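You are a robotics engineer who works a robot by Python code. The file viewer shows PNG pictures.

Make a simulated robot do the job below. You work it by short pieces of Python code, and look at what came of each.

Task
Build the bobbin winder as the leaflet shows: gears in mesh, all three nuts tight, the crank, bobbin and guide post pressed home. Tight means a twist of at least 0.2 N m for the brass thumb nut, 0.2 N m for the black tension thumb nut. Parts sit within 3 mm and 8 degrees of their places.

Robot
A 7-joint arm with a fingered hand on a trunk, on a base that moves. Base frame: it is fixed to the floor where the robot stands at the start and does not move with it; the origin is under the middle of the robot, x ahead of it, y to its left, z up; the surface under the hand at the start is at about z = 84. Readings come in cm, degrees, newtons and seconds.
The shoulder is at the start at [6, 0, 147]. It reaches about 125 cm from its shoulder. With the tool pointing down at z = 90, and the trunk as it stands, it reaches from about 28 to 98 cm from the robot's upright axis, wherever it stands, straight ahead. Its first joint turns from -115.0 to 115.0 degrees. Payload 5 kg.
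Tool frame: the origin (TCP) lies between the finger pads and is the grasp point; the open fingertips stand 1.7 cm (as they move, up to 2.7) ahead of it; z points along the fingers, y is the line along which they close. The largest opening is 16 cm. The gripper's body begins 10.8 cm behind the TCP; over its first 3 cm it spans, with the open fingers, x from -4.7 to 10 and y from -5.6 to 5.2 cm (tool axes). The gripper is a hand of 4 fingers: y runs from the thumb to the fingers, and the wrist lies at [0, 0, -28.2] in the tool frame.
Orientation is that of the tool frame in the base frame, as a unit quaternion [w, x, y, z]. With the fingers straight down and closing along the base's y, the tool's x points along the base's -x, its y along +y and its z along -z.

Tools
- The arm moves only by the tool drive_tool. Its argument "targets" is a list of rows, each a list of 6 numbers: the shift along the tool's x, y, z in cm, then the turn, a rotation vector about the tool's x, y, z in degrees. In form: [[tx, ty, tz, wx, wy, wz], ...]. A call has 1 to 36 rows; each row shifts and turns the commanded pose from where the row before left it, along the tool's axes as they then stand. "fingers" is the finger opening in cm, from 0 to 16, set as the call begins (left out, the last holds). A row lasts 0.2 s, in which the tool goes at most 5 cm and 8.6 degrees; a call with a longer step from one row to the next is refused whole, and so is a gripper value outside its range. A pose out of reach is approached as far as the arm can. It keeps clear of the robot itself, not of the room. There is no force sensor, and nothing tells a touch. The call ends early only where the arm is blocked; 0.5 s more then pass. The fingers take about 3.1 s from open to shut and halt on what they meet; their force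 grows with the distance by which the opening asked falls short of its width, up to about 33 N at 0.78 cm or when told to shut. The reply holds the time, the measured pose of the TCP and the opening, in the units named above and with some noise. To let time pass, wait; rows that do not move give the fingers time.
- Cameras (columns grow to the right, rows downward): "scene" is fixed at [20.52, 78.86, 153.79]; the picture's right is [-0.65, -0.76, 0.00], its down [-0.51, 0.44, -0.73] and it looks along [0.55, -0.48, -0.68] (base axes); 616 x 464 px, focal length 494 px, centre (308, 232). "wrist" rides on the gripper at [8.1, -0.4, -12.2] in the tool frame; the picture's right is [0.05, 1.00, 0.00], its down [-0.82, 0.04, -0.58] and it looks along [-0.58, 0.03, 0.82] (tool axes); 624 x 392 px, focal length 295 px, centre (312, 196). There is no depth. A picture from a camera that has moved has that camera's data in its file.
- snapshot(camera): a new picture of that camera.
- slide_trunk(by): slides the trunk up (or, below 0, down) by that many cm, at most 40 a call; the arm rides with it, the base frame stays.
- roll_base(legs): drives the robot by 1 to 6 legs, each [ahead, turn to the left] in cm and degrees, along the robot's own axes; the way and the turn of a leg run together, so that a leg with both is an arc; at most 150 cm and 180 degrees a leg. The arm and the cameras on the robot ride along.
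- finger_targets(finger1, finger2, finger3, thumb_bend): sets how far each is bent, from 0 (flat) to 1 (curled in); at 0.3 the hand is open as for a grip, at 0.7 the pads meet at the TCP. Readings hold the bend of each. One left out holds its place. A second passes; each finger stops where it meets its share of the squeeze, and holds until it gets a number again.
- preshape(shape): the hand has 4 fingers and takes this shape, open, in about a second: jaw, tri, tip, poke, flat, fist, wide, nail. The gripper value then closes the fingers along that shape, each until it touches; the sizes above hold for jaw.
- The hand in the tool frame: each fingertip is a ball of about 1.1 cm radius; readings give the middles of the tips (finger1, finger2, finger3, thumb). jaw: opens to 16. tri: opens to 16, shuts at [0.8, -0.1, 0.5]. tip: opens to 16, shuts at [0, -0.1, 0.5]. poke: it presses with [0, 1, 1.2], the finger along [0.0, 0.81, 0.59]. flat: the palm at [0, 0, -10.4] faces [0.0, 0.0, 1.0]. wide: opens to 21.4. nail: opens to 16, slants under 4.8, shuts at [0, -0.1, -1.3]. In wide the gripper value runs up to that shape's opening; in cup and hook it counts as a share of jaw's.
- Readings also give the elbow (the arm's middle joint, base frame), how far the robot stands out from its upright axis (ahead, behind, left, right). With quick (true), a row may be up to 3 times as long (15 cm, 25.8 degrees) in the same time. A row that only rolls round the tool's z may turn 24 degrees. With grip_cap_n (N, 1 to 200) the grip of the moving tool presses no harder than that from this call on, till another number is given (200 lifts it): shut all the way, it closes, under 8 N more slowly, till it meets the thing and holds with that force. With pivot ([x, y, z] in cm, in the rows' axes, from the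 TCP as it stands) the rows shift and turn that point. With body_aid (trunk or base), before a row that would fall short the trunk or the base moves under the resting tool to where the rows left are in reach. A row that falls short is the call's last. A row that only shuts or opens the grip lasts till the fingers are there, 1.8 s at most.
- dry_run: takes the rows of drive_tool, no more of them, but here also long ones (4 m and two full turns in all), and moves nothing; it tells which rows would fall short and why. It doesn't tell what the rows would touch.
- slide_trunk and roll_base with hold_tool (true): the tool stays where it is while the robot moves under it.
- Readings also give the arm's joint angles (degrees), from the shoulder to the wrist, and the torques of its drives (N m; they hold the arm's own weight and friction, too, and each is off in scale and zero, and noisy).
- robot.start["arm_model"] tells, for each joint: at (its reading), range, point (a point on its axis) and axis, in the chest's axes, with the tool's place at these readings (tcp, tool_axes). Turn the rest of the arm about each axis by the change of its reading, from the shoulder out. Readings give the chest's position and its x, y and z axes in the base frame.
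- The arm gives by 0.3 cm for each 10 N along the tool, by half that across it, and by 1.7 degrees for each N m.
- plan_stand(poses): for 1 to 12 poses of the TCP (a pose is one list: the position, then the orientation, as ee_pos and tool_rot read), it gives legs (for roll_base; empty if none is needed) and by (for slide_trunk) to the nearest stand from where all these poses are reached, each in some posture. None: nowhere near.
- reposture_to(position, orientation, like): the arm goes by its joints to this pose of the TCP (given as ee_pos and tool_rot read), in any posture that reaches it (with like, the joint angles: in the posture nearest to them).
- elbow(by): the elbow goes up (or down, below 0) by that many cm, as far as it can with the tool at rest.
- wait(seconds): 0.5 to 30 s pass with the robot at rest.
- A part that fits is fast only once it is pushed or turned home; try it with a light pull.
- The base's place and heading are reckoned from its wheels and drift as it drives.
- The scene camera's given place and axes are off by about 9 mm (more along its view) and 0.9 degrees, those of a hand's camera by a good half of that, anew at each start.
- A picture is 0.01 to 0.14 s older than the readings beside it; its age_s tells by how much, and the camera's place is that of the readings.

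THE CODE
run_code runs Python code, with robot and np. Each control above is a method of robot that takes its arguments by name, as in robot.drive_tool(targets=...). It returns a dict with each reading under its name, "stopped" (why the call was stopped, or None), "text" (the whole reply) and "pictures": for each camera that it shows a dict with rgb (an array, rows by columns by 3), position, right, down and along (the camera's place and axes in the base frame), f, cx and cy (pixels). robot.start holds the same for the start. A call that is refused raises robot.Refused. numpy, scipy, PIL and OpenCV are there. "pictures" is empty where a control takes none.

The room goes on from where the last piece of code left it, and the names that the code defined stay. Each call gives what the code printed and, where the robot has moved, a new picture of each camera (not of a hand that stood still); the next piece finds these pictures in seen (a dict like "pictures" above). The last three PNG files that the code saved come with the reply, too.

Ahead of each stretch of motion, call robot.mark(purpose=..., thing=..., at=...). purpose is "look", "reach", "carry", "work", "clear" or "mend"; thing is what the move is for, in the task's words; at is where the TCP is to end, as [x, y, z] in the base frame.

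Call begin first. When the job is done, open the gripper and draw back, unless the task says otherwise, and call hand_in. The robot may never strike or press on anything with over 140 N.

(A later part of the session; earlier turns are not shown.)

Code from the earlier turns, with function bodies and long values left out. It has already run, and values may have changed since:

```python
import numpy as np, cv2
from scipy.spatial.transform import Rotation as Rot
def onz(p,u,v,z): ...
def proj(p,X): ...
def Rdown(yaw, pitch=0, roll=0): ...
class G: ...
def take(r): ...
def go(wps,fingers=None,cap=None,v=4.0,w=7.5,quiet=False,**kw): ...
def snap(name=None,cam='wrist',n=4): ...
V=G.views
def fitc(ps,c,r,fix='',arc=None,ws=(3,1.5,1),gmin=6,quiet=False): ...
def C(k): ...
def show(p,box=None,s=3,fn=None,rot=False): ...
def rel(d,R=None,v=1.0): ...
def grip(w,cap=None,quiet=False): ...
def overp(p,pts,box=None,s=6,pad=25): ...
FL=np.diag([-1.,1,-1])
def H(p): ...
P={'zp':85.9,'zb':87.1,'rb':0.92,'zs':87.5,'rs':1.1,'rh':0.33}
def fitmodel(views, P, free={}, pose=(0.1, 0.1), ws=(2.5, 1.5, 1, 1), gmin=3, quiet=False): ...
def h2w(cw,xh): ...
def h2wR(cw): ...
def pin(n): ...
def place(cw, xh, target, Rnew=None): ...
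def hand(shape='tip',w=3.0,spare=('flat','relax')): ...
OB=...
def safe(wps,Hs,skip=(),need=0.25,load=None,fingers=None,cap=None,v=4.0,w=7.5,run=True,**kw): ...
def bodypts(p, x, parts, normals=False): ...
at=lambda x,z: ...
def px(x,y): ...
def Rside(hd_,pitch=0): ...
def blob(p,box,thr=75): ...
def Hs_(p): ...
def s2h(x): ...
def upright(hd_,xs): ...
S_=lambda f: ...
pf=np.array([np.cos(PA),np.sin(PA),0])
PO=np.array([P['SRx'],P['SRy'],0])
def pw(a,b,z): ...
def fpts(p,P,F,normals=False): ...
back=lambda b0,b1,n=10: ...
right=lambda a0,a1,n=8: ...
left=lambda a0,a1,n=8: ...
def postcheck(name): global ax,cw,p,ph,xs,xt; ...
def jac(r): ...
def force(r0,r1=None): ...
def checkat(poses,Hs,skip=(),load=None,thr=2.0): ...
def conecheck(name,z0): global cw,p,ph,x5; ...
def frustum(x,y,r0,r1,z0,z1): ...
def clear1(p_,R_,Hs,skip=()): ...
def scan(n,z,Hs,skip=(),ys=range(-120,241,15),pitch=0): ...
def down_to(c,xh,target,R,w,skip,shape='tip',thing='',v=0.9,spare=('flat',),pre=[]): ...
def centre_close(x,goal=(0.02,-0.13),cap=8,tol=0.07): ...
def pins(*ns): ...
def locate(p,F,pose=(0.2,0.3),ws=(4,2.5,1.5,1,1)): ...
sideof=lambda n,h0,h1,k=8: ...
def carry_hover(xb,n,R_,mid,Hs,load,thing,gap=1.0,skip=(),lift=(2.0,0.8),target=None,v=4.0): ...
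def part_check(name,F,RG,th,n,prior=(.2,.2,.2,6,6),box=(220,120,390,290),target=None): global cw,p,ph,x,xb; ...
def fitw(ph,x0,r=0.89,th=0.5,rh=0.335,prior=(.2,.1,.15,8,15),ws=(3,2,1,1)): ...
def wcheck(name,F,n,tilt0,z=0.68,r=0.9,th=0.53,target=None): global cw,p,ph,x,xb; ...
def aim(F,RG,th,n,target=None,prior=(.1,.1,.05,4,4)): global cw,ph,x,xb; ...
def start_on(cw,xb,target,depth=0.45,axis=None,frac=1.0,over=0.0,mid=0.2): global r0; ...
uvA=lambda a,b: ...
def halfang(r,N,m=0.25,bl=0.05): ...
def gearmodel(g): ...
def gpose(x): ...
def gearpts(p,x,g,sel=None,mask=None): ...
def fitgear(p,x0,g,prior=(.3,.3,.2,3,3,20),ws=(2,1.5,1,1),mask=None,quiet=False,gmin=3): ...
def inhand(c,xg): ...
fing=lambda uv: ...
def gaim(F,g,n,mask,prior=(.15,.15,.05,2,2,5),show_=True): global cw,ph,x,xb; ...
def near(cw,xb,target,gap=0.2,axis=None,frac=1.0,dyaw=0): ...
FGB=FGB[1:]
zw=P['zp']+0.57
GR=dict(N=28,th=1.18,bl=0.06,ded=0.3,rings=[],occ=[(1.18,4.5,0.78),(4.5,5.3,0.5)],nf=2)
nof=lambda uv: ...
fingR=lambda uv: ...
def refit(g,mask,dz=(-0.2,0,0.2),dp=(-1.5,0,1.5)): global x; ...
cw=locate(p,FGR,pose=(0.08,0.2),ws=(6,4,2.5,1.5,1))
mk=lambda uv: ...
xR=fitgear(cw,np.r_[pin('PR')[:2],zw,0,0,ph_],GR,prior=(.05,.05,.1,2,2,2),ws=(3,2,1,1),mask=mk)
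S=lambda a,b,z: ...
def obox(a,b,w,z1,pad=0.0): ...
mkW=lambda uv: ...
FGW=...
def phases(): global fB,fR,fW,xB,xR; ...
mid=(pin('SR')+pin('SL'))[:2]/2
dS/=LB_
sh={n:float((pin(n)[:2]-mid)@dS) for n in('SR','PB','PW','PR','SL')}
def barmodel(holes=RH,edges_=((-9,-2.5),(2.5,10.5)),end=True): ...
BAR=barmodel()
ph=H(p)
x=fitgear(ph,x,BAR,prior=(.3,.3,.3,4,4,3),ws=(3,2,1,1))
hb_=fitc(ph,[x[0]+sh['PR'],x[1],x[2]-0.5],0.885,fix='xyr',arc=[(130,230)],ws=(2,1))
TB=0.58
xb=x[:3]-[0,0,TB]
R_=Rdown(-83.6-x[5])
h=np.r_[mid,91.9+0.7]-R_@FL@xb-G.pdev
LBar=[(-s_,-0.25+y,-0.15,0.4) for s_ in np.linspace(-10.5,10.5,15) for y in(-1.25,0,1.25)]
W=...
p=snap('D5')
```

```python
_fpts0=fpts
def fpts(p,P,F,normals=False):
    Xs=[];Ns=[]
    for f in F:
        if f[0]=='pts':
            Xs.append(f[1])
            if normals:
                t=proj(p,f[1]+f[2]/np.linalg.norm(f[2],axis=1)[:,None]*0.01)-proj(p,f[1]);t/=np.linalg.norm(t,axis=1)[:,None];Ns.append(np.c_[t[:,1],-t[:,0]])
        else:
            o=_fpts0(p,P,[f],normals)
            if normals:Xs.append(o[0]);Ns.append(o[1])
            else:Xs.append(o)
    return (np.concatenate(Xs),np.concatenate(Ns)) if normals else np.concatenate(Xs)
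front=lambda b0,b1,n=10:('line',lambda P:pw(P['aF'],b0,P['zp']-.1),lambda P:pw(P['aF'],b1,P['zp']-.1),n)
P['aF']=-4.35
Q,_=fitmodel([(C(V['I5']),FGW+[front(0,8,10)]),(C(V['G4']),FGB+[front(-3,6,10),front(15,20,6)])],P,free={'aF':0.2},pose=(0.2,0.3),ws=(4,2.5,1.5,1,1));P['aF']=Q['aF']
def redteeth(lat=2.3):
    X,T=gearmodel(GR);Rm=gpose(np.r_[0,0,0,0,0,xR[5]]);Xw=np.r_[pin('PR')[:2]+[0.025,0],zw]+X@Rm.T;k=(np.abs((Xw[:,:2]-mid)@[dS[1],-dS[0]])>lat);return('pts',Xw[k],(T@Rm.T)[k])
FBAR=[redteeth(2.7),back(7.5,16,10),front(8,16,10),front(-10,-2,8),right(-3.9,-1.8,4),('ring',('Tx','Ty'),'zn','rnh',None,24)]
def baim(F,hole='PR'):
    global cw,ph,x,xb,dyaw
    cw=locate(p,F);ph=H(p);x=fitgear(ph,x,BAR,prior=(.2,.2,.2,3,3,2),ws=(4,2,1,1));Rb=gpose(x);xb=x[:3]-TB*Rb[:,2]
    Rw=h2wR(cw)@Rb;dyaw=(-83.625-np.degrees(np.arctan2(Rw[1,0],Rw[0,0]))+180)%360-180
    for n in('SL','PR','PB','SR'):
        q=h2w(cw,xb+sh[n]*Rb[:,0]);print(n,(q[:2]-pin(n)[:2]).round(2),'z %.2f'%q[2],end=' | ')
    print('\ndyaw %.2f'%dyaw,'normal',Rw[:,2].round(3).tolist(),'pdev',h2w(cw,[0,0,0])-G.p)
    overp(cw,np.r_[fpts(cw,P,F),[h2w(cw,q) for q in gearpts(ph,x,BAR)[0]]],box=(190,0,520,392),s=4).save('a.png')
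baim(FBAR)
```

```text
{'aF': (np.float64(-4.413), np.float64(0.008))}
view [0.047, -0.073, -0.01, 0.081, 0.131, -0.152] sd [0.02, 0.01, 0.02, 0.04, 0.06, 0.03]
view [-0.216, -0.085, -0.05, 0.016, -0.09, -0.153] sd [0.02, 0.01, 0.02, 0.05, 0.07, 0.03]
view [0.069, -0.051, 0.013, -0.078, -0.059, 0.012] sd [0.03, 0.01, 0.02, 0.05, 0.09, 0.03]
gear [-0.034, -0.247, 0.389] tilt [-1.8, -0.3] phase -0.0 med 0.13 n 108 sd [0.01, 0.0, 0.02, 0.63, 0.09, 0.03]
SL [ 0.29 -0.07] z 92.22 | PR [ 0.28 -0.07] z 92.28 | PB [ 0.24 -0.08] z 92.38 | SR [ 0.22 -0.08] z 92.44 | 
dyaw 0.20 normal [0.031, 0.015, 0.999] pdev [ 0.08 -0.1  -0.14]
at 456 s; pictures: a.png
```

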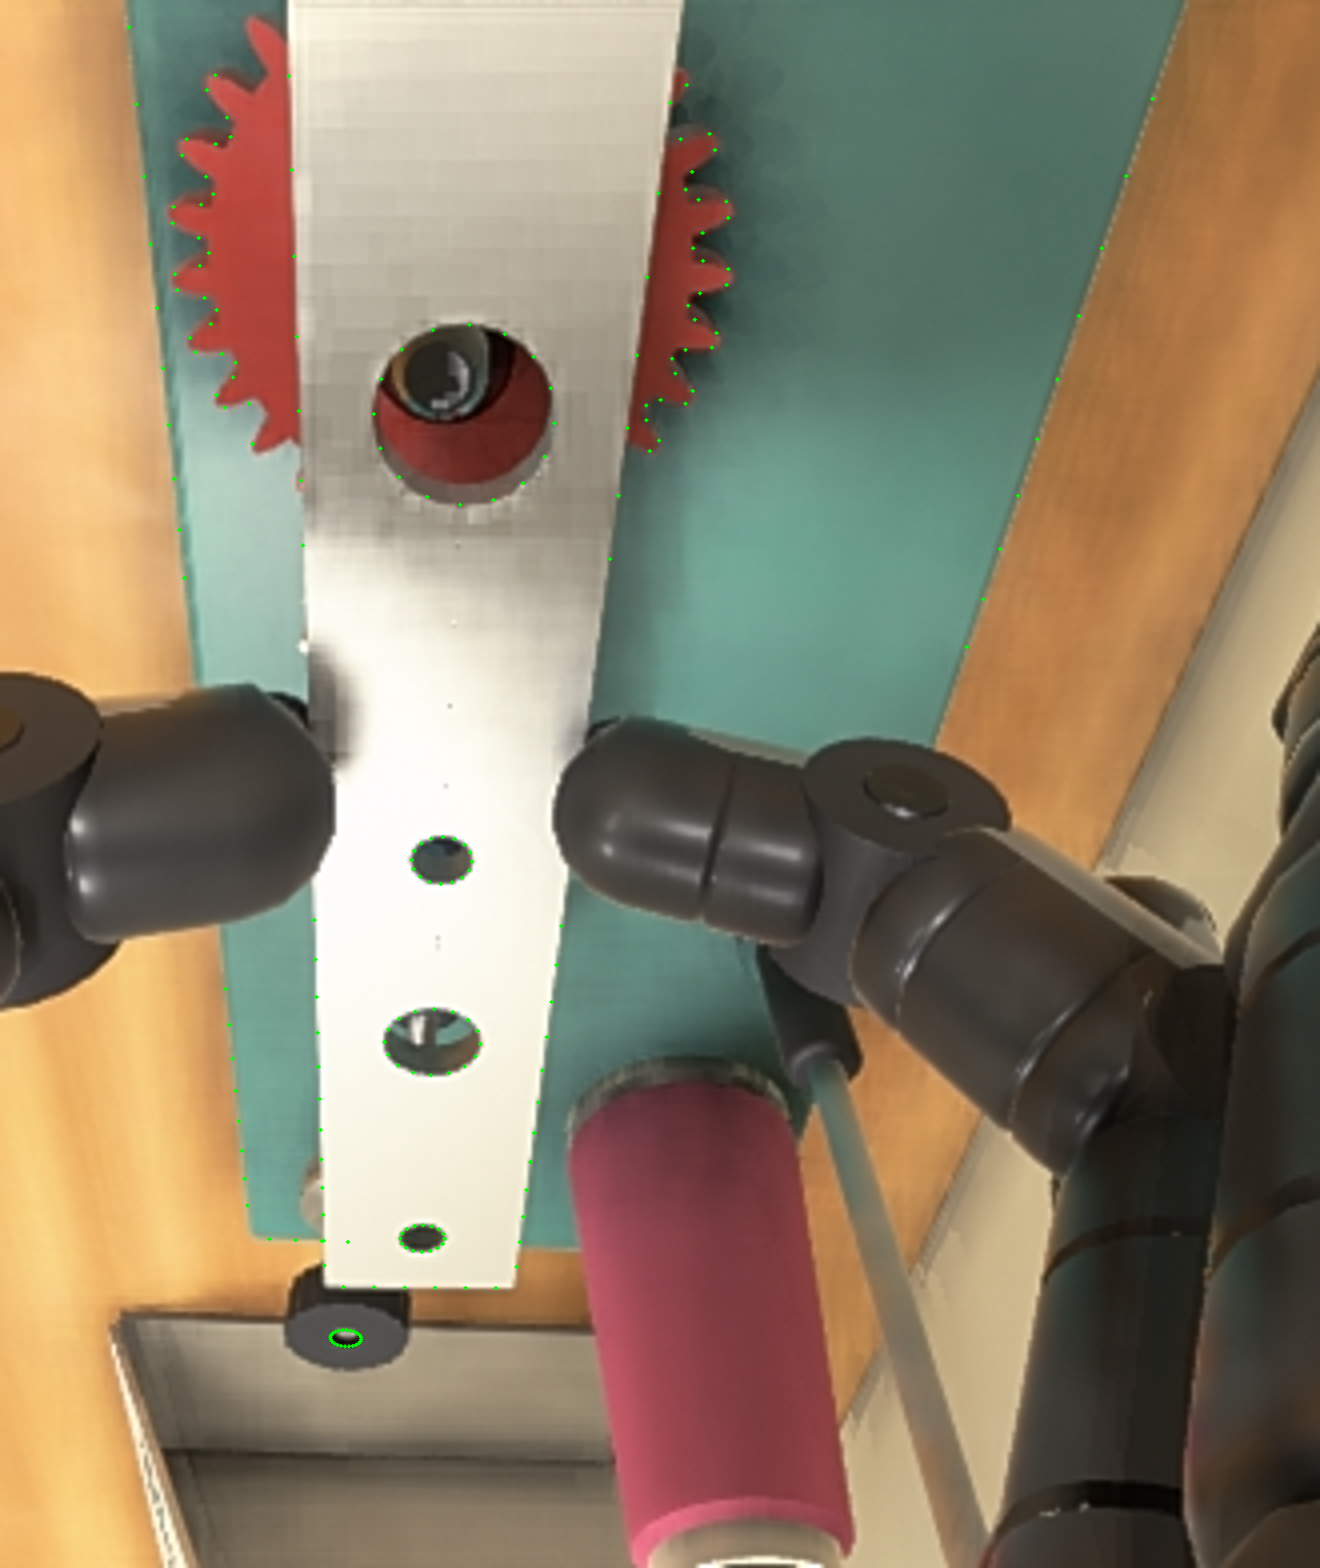

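```python
def bar_to(z,k=1.0,lev=True,v=0.3,first=None):
    Rb=gpose(x);nw=h2wR(cw)@Rb[:,2];nw[0]=0;nw/=np.linalg.norm(nw)
    Rn=Rot.from_euler('z',k*dyaw,degrees=True).as_matrix()@(Rot.from_rotvec(np.cross(nw,[0,0,1])).as_matrix() if lev else np.eye(3))@G.R
    cur=h2w(cw,xb);t=np.r_[cur[:2]+k*(mid-cur[:2]),z];q=place(cw,xb,t,Rn)[0]
    w_=[(np.r_[q[:2],G.p[2]+first],Rn,0.1)] if first is not None else []
    go(w_+[(q,Rn,v)],w=1.0)
r0=G.last;bar_to(91.35,k=0.8);print(force(r0))
p=snap('D6');baim(FBAR)
```

```text
t 457.3 tcp [101.13  51.69  91.58] dev [-0.    0.01 -0.09] rot [-0.5   0.19 -0.31] ee-dev [ 0.01 -0.08 -0.08] grip 2.12 
[0.4 0.9 0.4]
view [0.003, -0.139, 0.078, 0.012, -0.25, -0.09] sd [0.03, 0.01, 0.02, 0.04, 0.08, 0.03]
gear [-0.025, -0.246, 0.382] tilt [-1.7, -0.3] phase -0.0 med 0.12 n 108 sd [0.01, 0.0, 0.02, 0.6, 0.08, 0.03]
SL [ 0.04 -0.04] z 91.47 | PR [ 0.04 -0.04] z 91.47 | PB [ 0.   -0.05] z 91.46 | SR [-0.02 -0.05] z 91.46 | 
dyaw 0.21 normal [0.027, 0.002, 1.0] pdev [ 0.04 -0.13 -0.01]
at 457 s; pictures: scene, wrist, a.png
```

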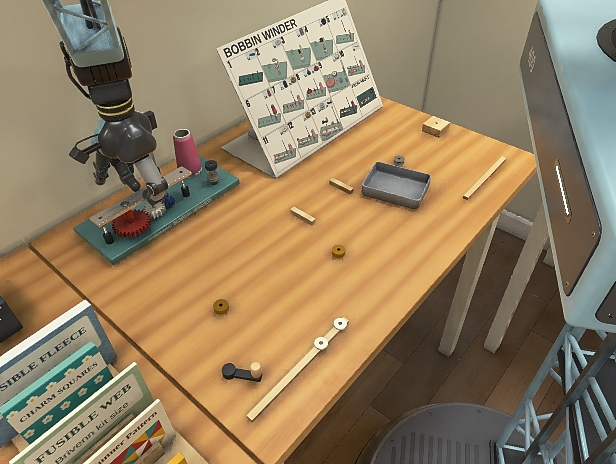

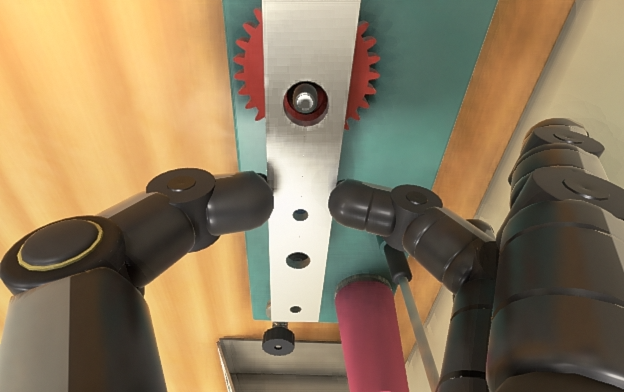

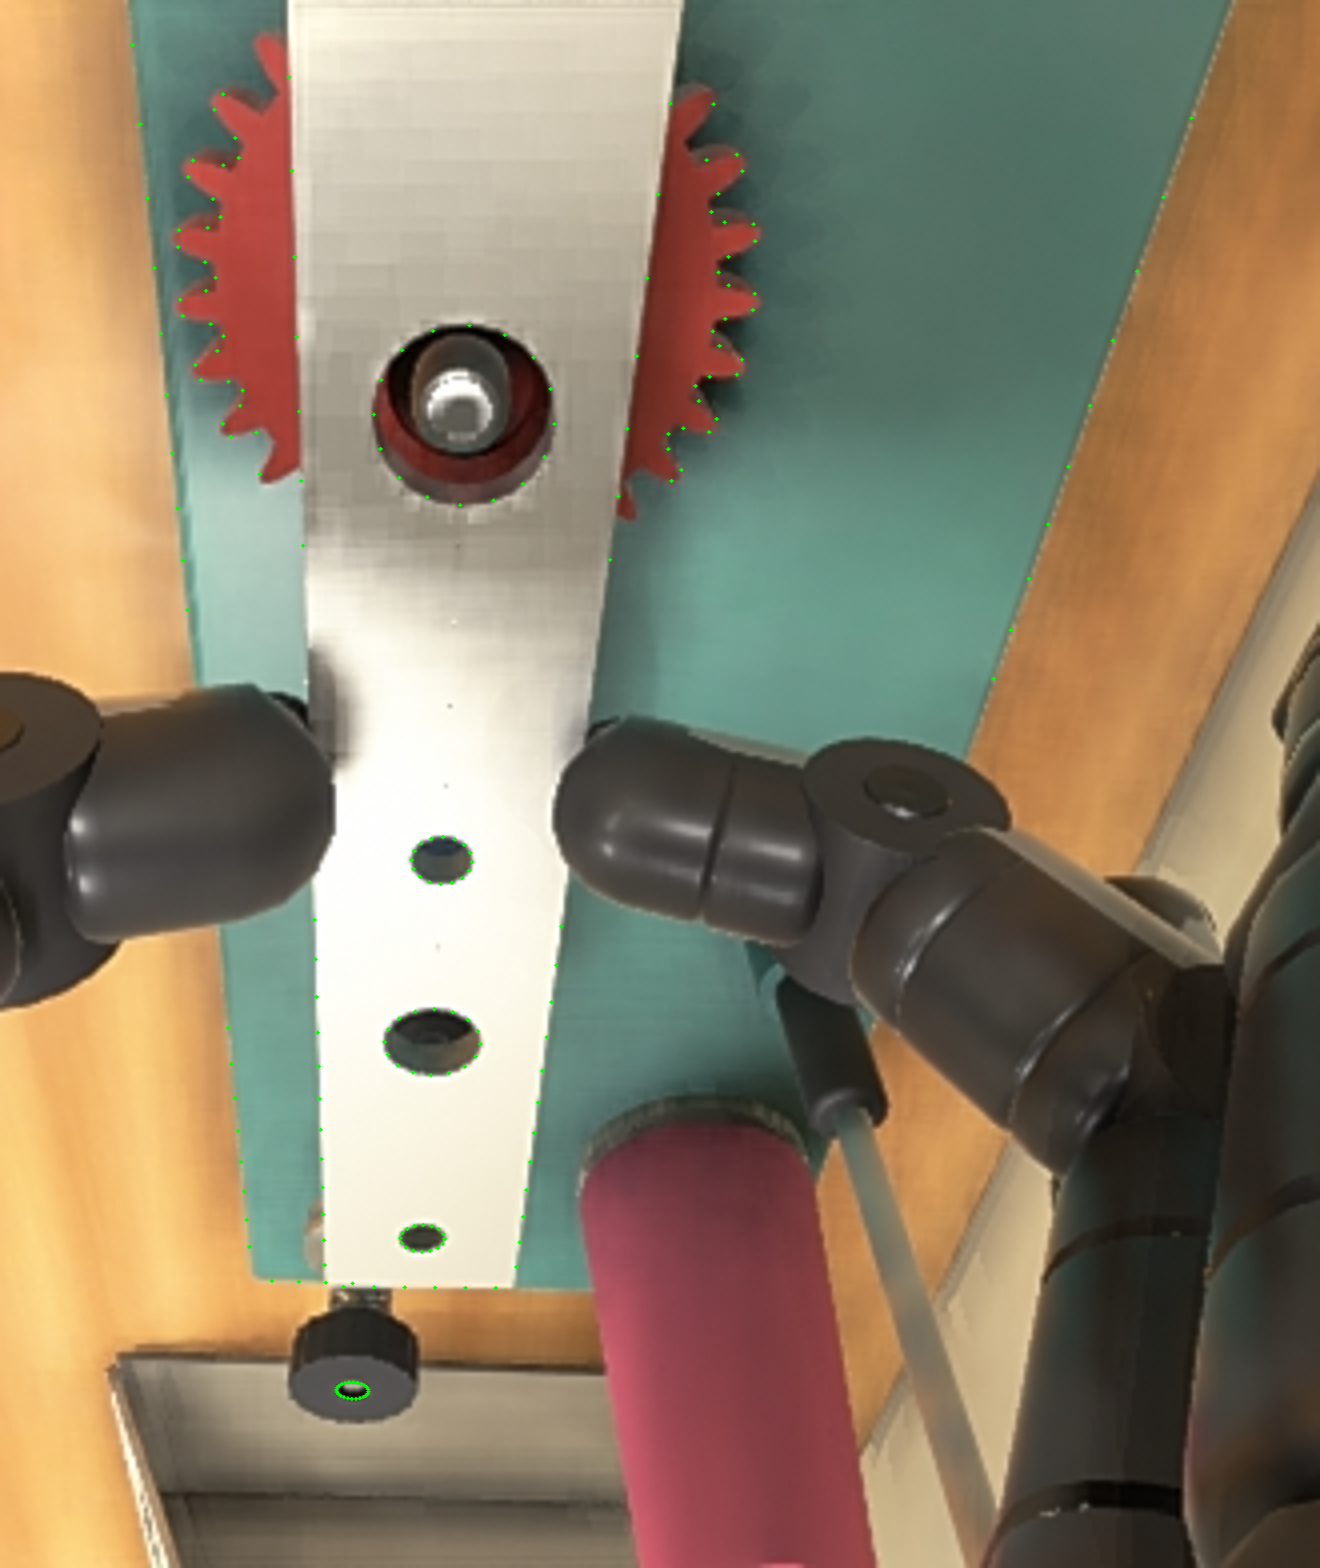

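```python
bar_to(90.35,k=0.8,lev=False,v=0.22);print(force(r0))
p=snap('D7');FBAR[3]=front(-8,-2,8);FBAR2=FBAR[:4]+FBAR[5:];baim(FBAR2)
```

```text
t 459.4 tcp [101.04  51.56  90.4 ] dev [-0.08 -0.16 -0.17] rot [-0.39  0.34 -0.2 ] ee-dev [-0.07  0.16 -0.01] grip 2.12 
[0.8 0.6 0.7]
view [0.058, 0.133, 0.066, -0.369, -0.081, 0.079] sd [0.03, 0.01, 0.02, 0.05, 0.09, 0.03]
gear [-0.041, -0.246, 0.399] tilt [-1.7, -0.3] phase -0.0 med 0.13 n 108 sd [0.01, 0.0, 0.02, 0.6, 0.09, 0.03]
SL [-0.07  0.03] z 90.31 | PR [-0.03  0.03] z 90.32 | PB [-0.    0.04] z 90.35 | SR [0.   0.04] z 90.36 | 
dyaw -0.23 normal [0.034, 0.007, 0.999] pdev [ 0.01 -0.1  -0.05]
at 459 s; pictures: scene, wrist, a.png
```

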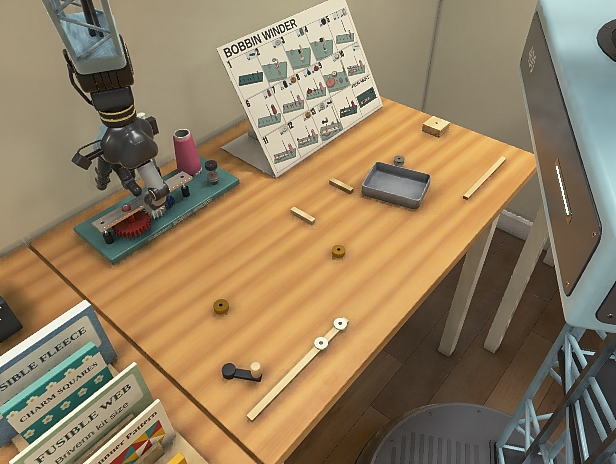

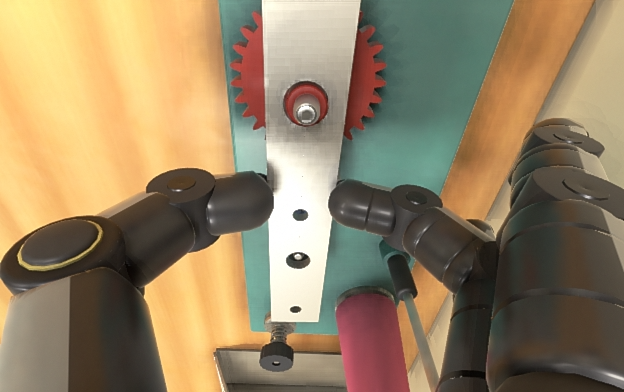

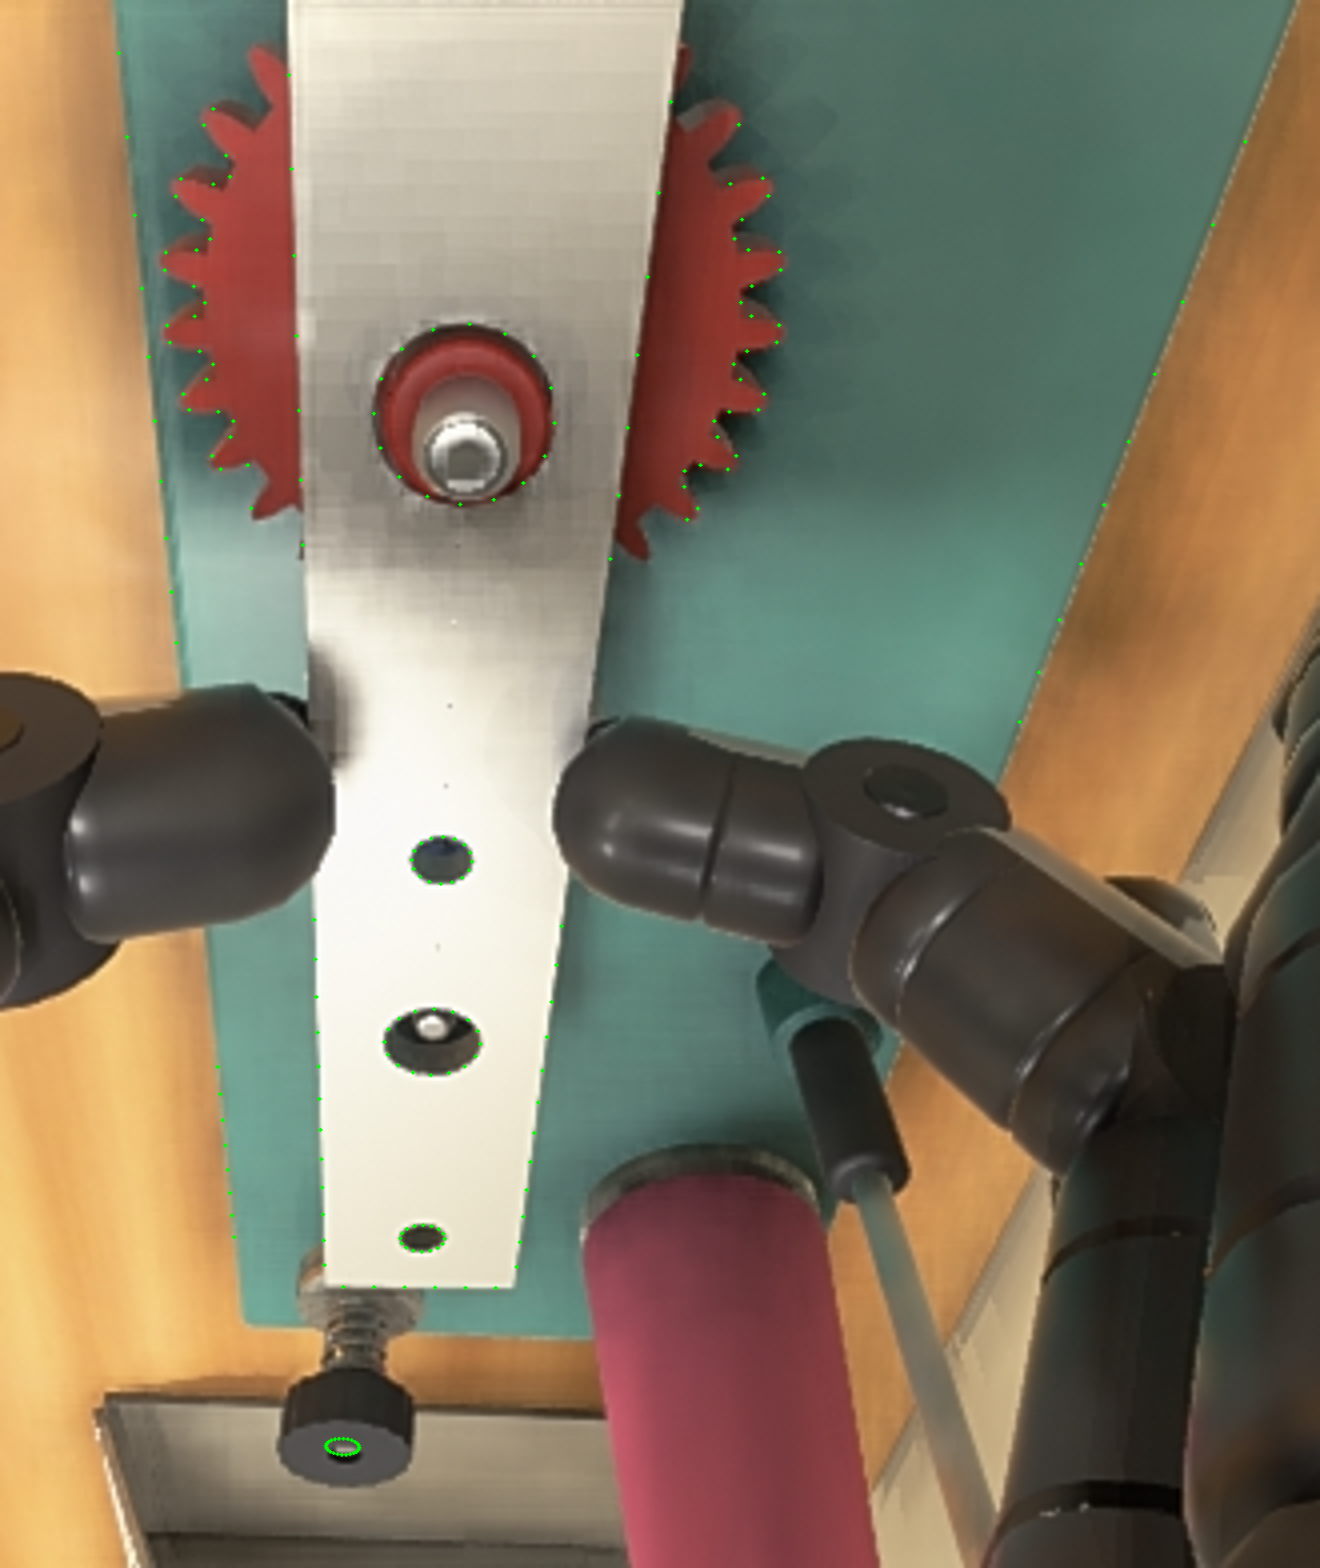

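```python
bar_to(89.2,k=0.5,lev=False,v=0.22);print(force(r0))
p=snap('D8');baim(FBAR2);show(snap('S12','scene'),(85,165,205,265),9,'b.png')
```

```text
t 461.1 tcp [101.11  51.68  89.32] dev [-0.02 -0.02 -0.11] rot [-0.35  0.27  0.02] ee-dev [-0.07  0.13 -0.09] grip 2.12 
[ 0.2  0.3 -0.4]
view [0.047, -0.131, 0.124, 0.105, -0.05, -0.191] sd [0.02, 0.01, 0.01, 0.04, 0.08, 0.03]
gear [-0.05, -0.245, 0.405] tilt [-1.9, -0.3] phase -0.0 med 0.14 n 108 sd [0.01, 0.0, 0.02, 0.6, 0.09, 0.03]
SL [-0.03 -0.01] z 89.31 | PR [-0.01 -0.01] z 89.28 | PB [-0.   -0.01] z 89.23 | SR [-0.   -0.01] z 89.21 | 
dyaw -0.08 normal [0.036, -0.001, 0.999] pdev [ 0.01 -0.13  0.  ]
at 461 s; pictures: scene, wrist, a.png, b.png
```

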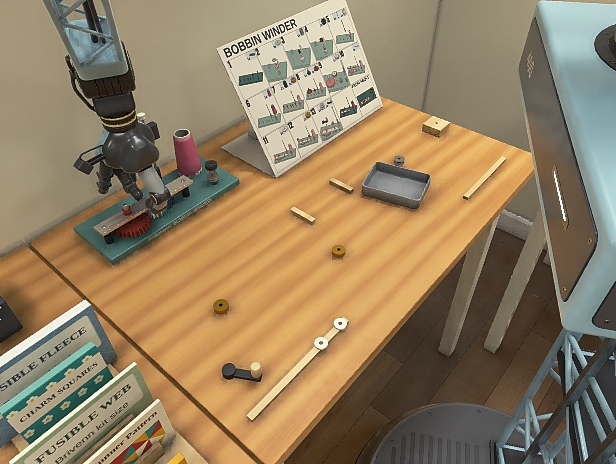

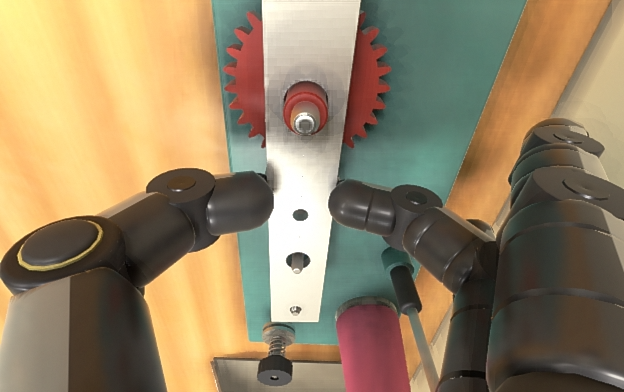

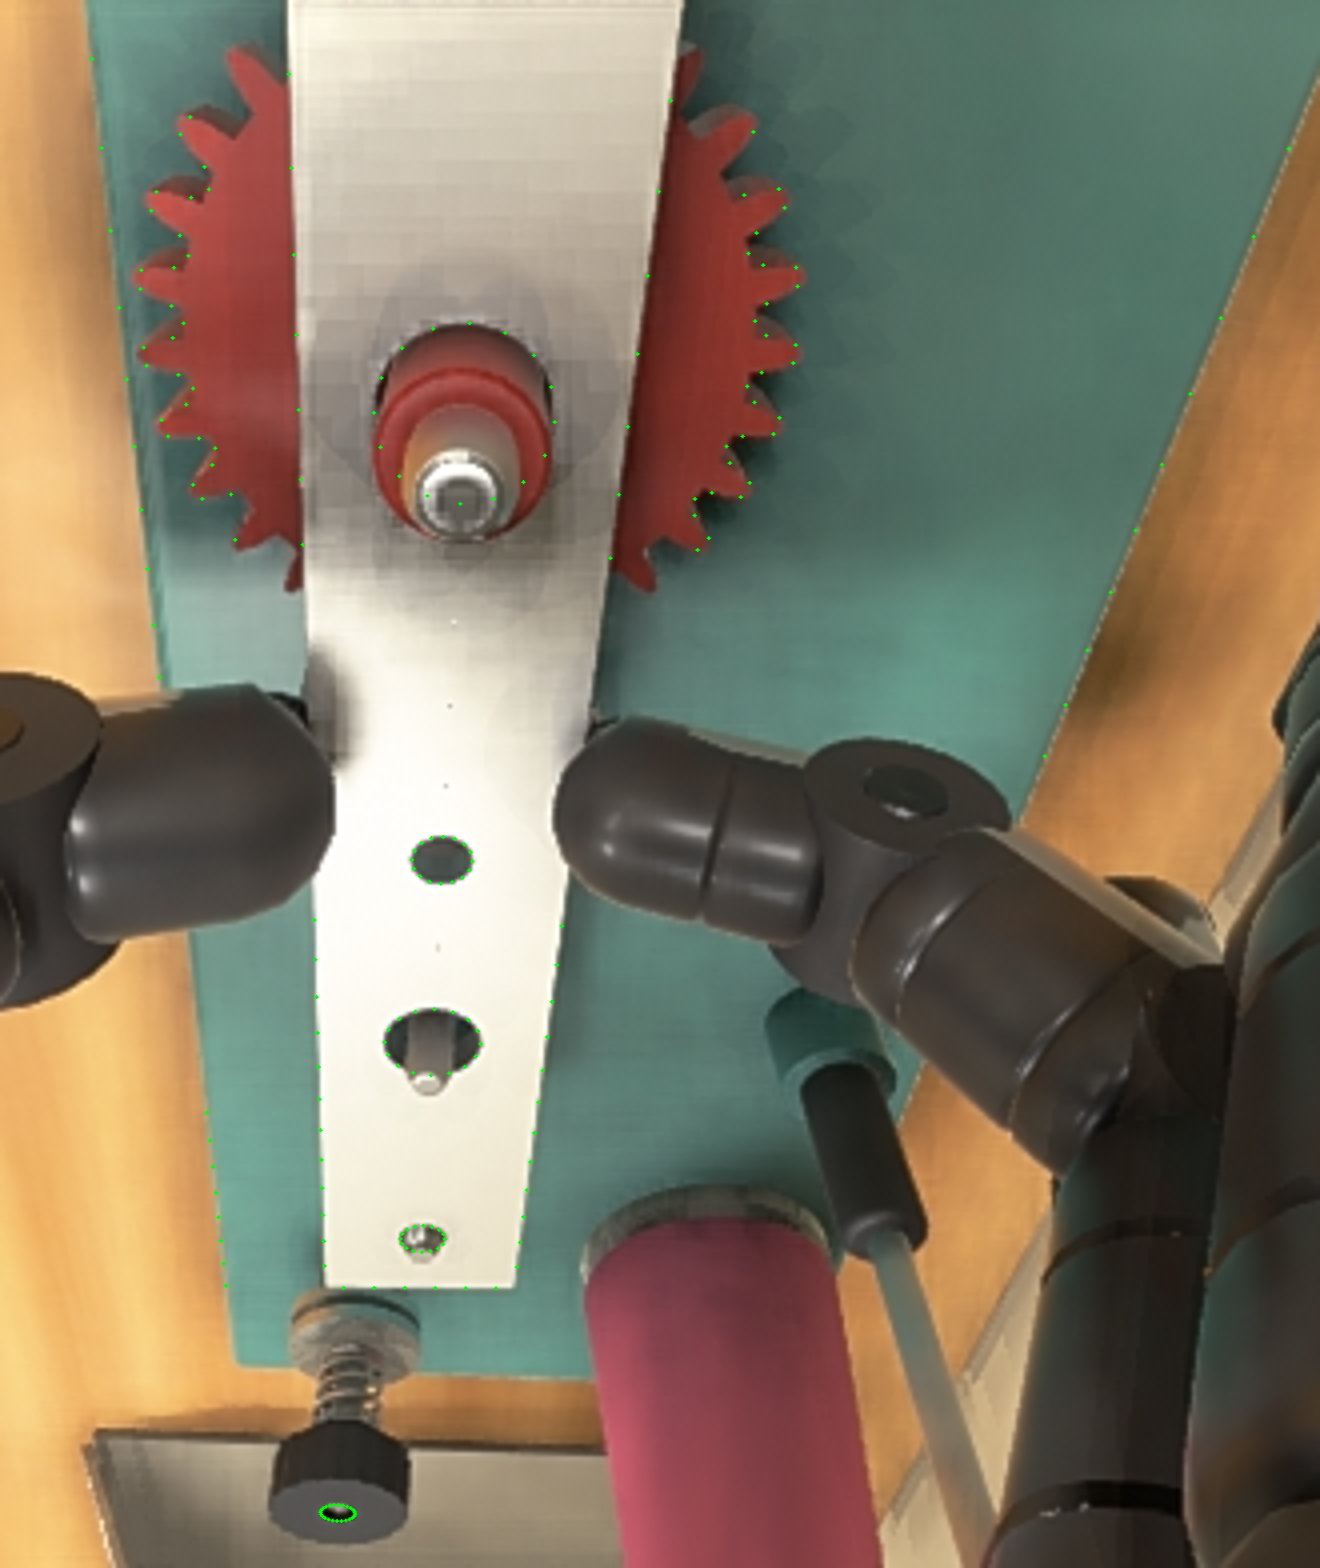

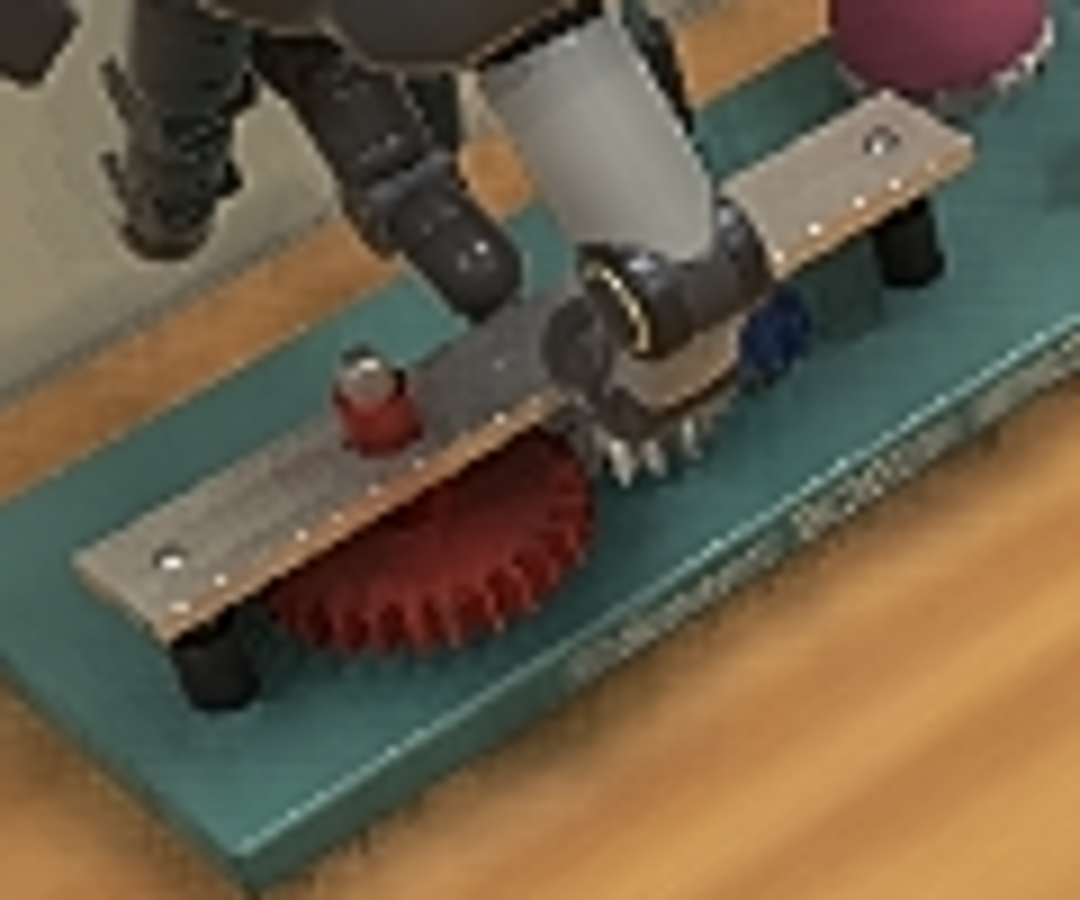

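```python
bar_to(87.88,k=0.5,lev=False,v=0.22);print(force(r0))
p=snap('D9');baim(FBAR2);show(snap('S13','scene'),(85,165,205,265),9,'b.png')
```

```text
t 463.1 tcp [101.03  51.54  87.96] dev [-0.12 -0.16 -0.09] rot [-0.41  0.28  0.02] ee-dev [-0.17 -0.12  0.09] grip 2.12 
[-0.7 -0.6 -1.7]
view [0.07, -0.044, 0.165, -0.046, -0.057, -0.122] sd [0.02, 0.03, 0.02, 0.14, 0.08, 0.04]
gear [-0.052, -0.237, 0.383] tilt [-1.7, -0.8] phase -0.1 med 0.16 n 108 sd [0.01, 0.0, 0.02, 0.66, 0.09, 0.03]
SL [-0.07 -0.09] z 87.87 | PR [-0.05 -0.09] z 87.91 | PB [-0.05 -0.09] z 87.97 | SR [-0.06 -0.09] z 88.00 | 
dyaw -0.03 normal [0.032, 0.011, 0.999] pdev [-0.05 -0.21  0.08]
at 463 s; pictures: scene, wrist, a.png, b.png
```

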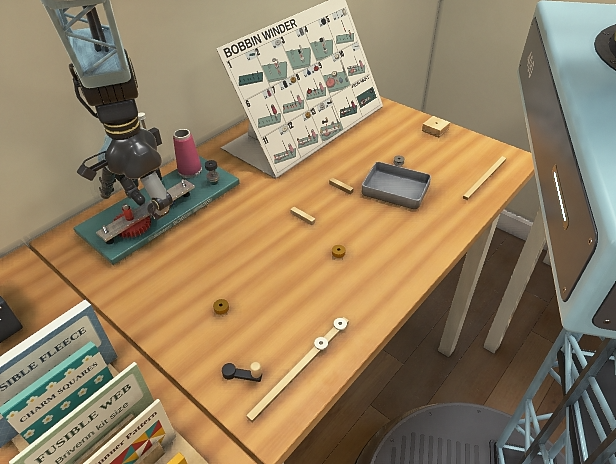

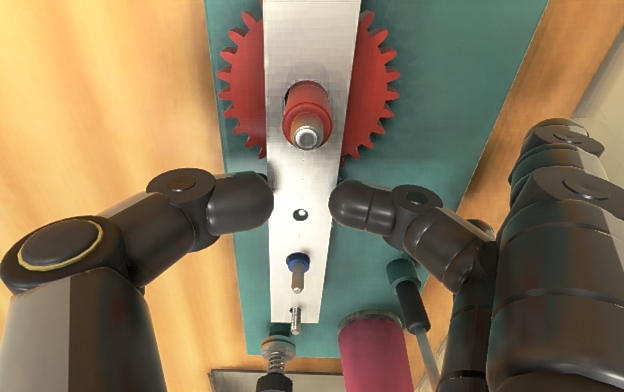

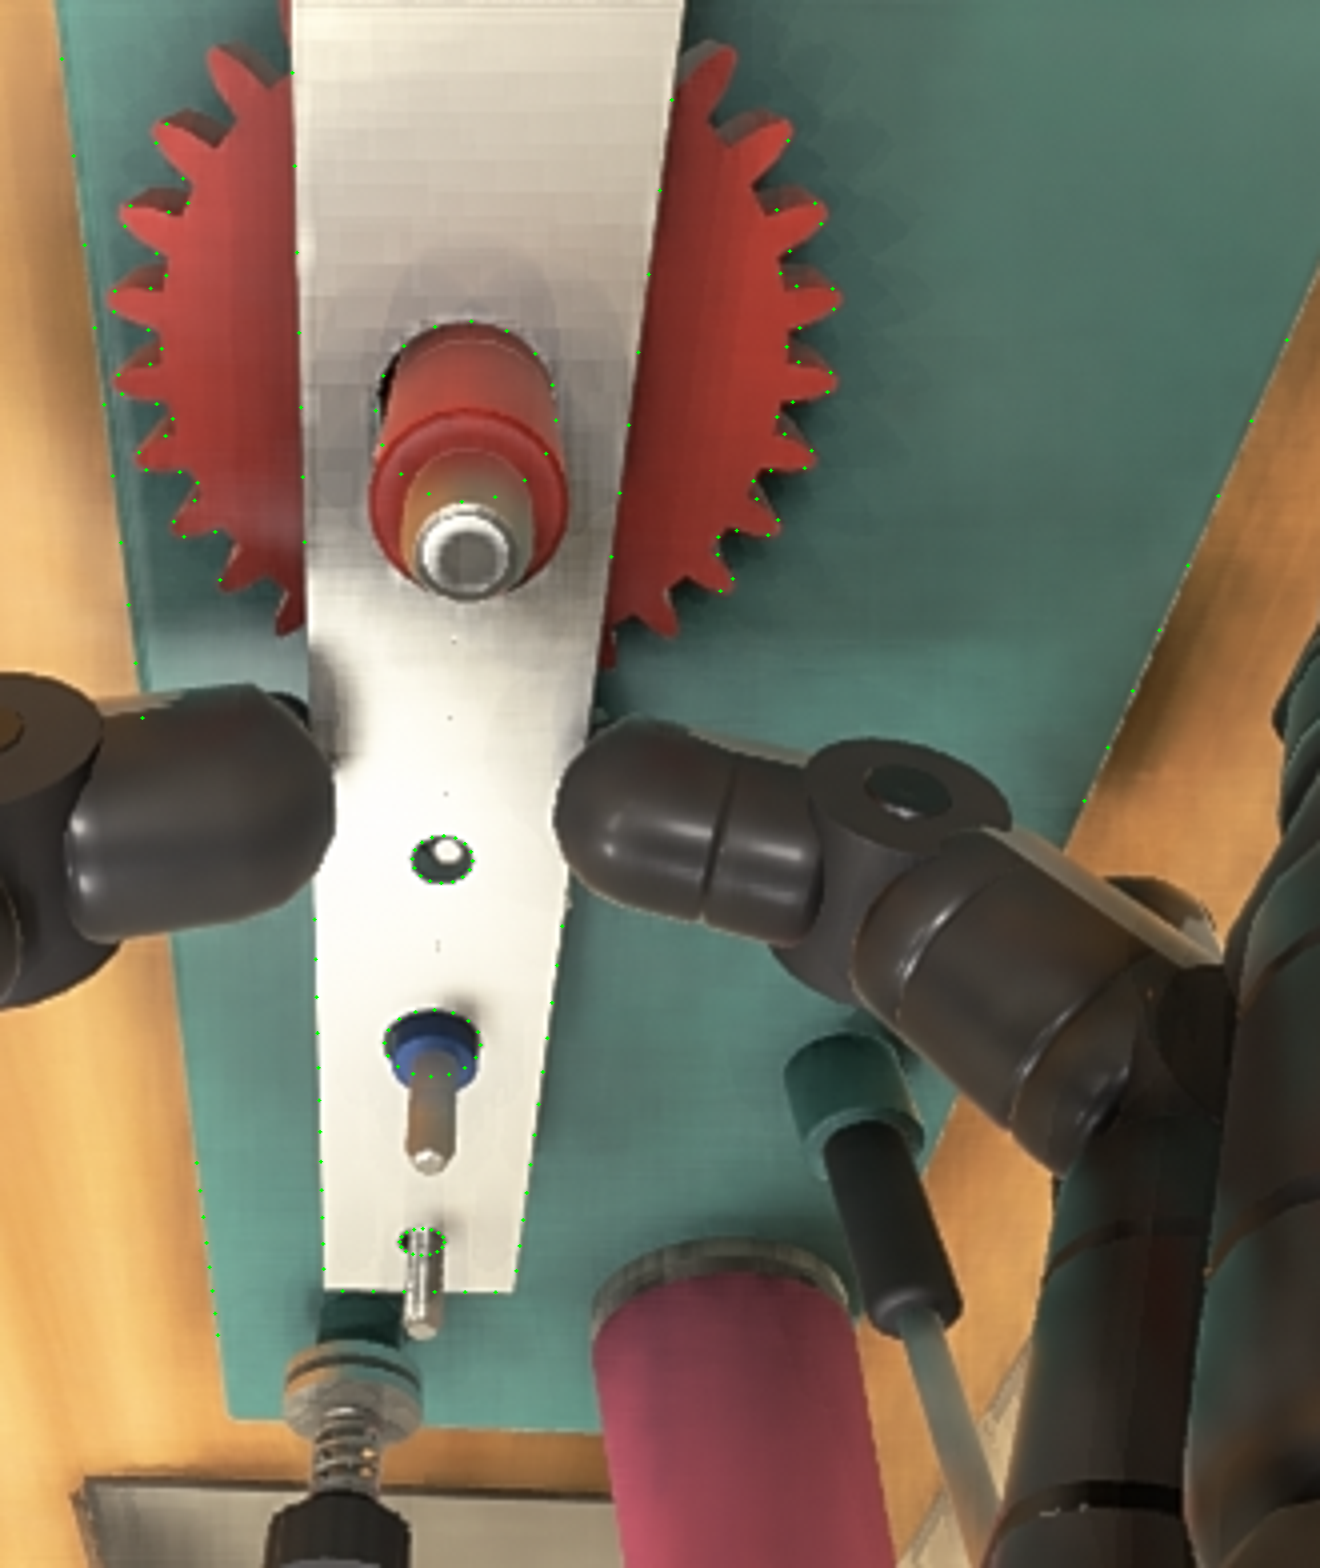

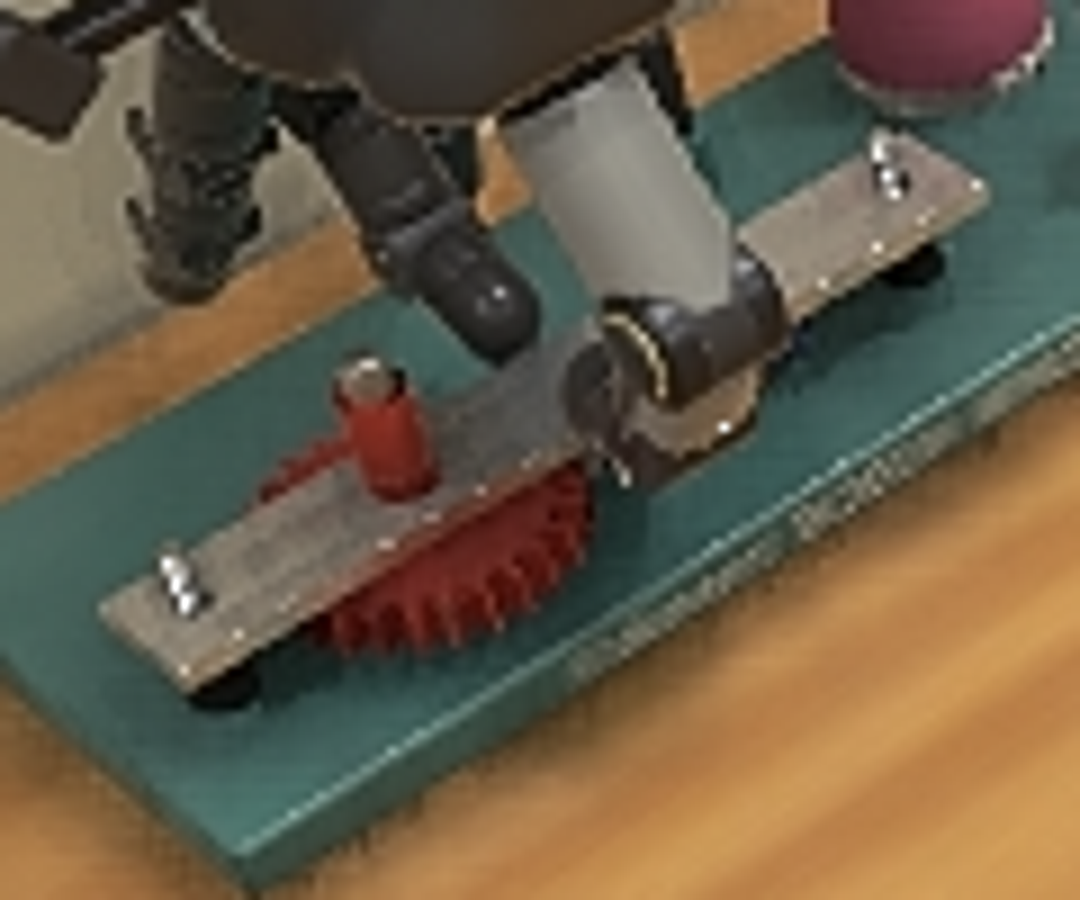

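```python
c5=locate(V['D5'],FBAR2)
for uv in[(561,2),(500,128)]:
    q=onz(c5,*uv,84.17);print(q,'a=',(q-PO)@pf,'model wall clearance',OB['wall'](np.array([q+[0,0,3]])))
print((G.ap-PO)@pf)
show(V['D5'],(470,0,590,140),7,'a.png')
OB['bar']=obox(pin('SR'),pin('SL'),3.25,88.52,1.42)
for nm,w_ in(('nail',3.2),('tip',3.2)):
    for z in(89.2,89.9,90.6):print(nm,z,[(y,'%.1f %s'%c_) for y in range(-100,240,5) for c_ in[clear1(np.r_[pin('SR')[:2],z]-Rdown(y)@FL@[0,-0.27 if nm=='nail' else -0.1,0],Rdown(y),hand(nm,w_),('SR','spR','bar'))] if c_[0]>-0.1])
```

```text
view [0.062, -0.055, 0.015, -0.067, -0.077, 0.023] sd [0.03, 0.01, 0.02, 0.05, 0.09, 0.03]
[114.46  60.99  84.17] a= 14.517179220241433 model wall clearance [0.]
[115.12  53.38  84.17] a= 14.332520083840533 model wall clearance [0.24]
0.12273242850840758
nail 89.2 [(-25, '-0.1 tension/pinch'), (80, '0.2 eyelet/body'), (85, '0.4 eyelet/body'), (90, '0.1 post2/pinch'), (125, '-0.1 post2/pinch'), (130, '0.5 post2/pinch'), (135, '0.3 eyelet/body'), (140, '0.1 eyelet/body'), (145, '0.1 eyelet/body'), (150, '0.1 eyelet/body'), (155, '-0.0 tension/spare')]
nail 89.9 [(-25, '-0.1 eyelet/body'), (75, '-0.1 cone/pinch'), (80, '0.2 eyelet/body'), (85, '0.4 eyelet/body'), (90, '0.1 post2/pinch'), (125, '-0.1 post2/pinch'), (130, '0.5 eyelet/body'), (135, '0.2 eyelet/body'), (140, '0.1 eyelet/body'), (145, '-0.0 eyelet/body'), (150, '-0.0 eyelet/body'), (155, '0.1 eyelet/body'), (160, '0.1 tension/pinch'), (165, '-0.1 tension/pinch')]
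nail 90.6 [(-25, '-0.1 eyelet/body'), (-20, '0.1 eyelet/body'), (-15, '0.1 redS/spare'), (5, '0.2 tension/pinch'), (10, '0.4 tension/pinch'), (75, '-0.0 cone/pinch'), (80, '0.2 eyelet/body'), (85, '0.4 eyelet/body'), (90, '0.1 post2/pinch'), (125, '-0.1 post2/pinch'), (130, '0.5 eyelet/body'), (135, '0.2 eyelet/body'), (140, '0.1 eyelet/body'), (145, '-0.0 eyelet/body'), (150, '-0.0 eyelet/body'), (155, '0.1 eyelet/body'), (160, '0.2 eyelet/body'), (165, '0.4 eyelet/body'), (170, '0.4 eyelet/cam')]
tip 89.2 [(-25, '0.1 eyelet/body'), (-20, '0.0 redG/spare'), (75, '-0.0 eyelet/body'), (80, '0.1 eyelet/body'), (85, '0.3 eyelet/body'), (90, '0.2 post2/pinch'), (125, '0.0 post2/pinch'), (130, '0.4 eyelet/body'), (135, '0.1 eyelet/body'), (140, '-0.0 eyelet/body'), (145, '-0.1 eyelet/body'), (150, '-0.1 eyelet/body')]
tip 89.9 [(-25, '0.0 eyelet/body'), (-20, '0.2 eyelet/body'), (-15, '0.0 redS/spare'), (80, '-0.0 eyelet/body'), (85, '0.2 eyelet/body'), (90, '0.2 post2/pinch'), (125, '0.0 post2/pinch'), (130, '0.3 eyelet/body'), (135, '0.1 eyelet/body'), (140, '-0.1 eyelet/body'), (155, '-0.0 eyelet/body'), (160, '0.1 tension/spare'), (165, '0.0 tension/pinch')]
tip 90.6 [(-25, '0.0 eyelet/body'), (-20, '0.2 eyelet/body'), (-15, '0.1 redS/spare'), (30, '-0.1 cone/pinch'), (80, '-0.0 eyelet/body'), (85, '0.2 eyelet/body'), (90, '0.2 post2/pinch'), (125, '0.0 post2/pinch'), (130, '0.3 eyelet/body'), (135, '0.1 eyelet/body'), (140, '-0.1 eyelet/body'), (155, '-0.0 eyelet/body'), (160, '0.2 eyelet/body'), (165, '0.3 tension/pinch'), (170, '0.1 blueS/pinch')]
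at 463 s; pictures: a.png
```

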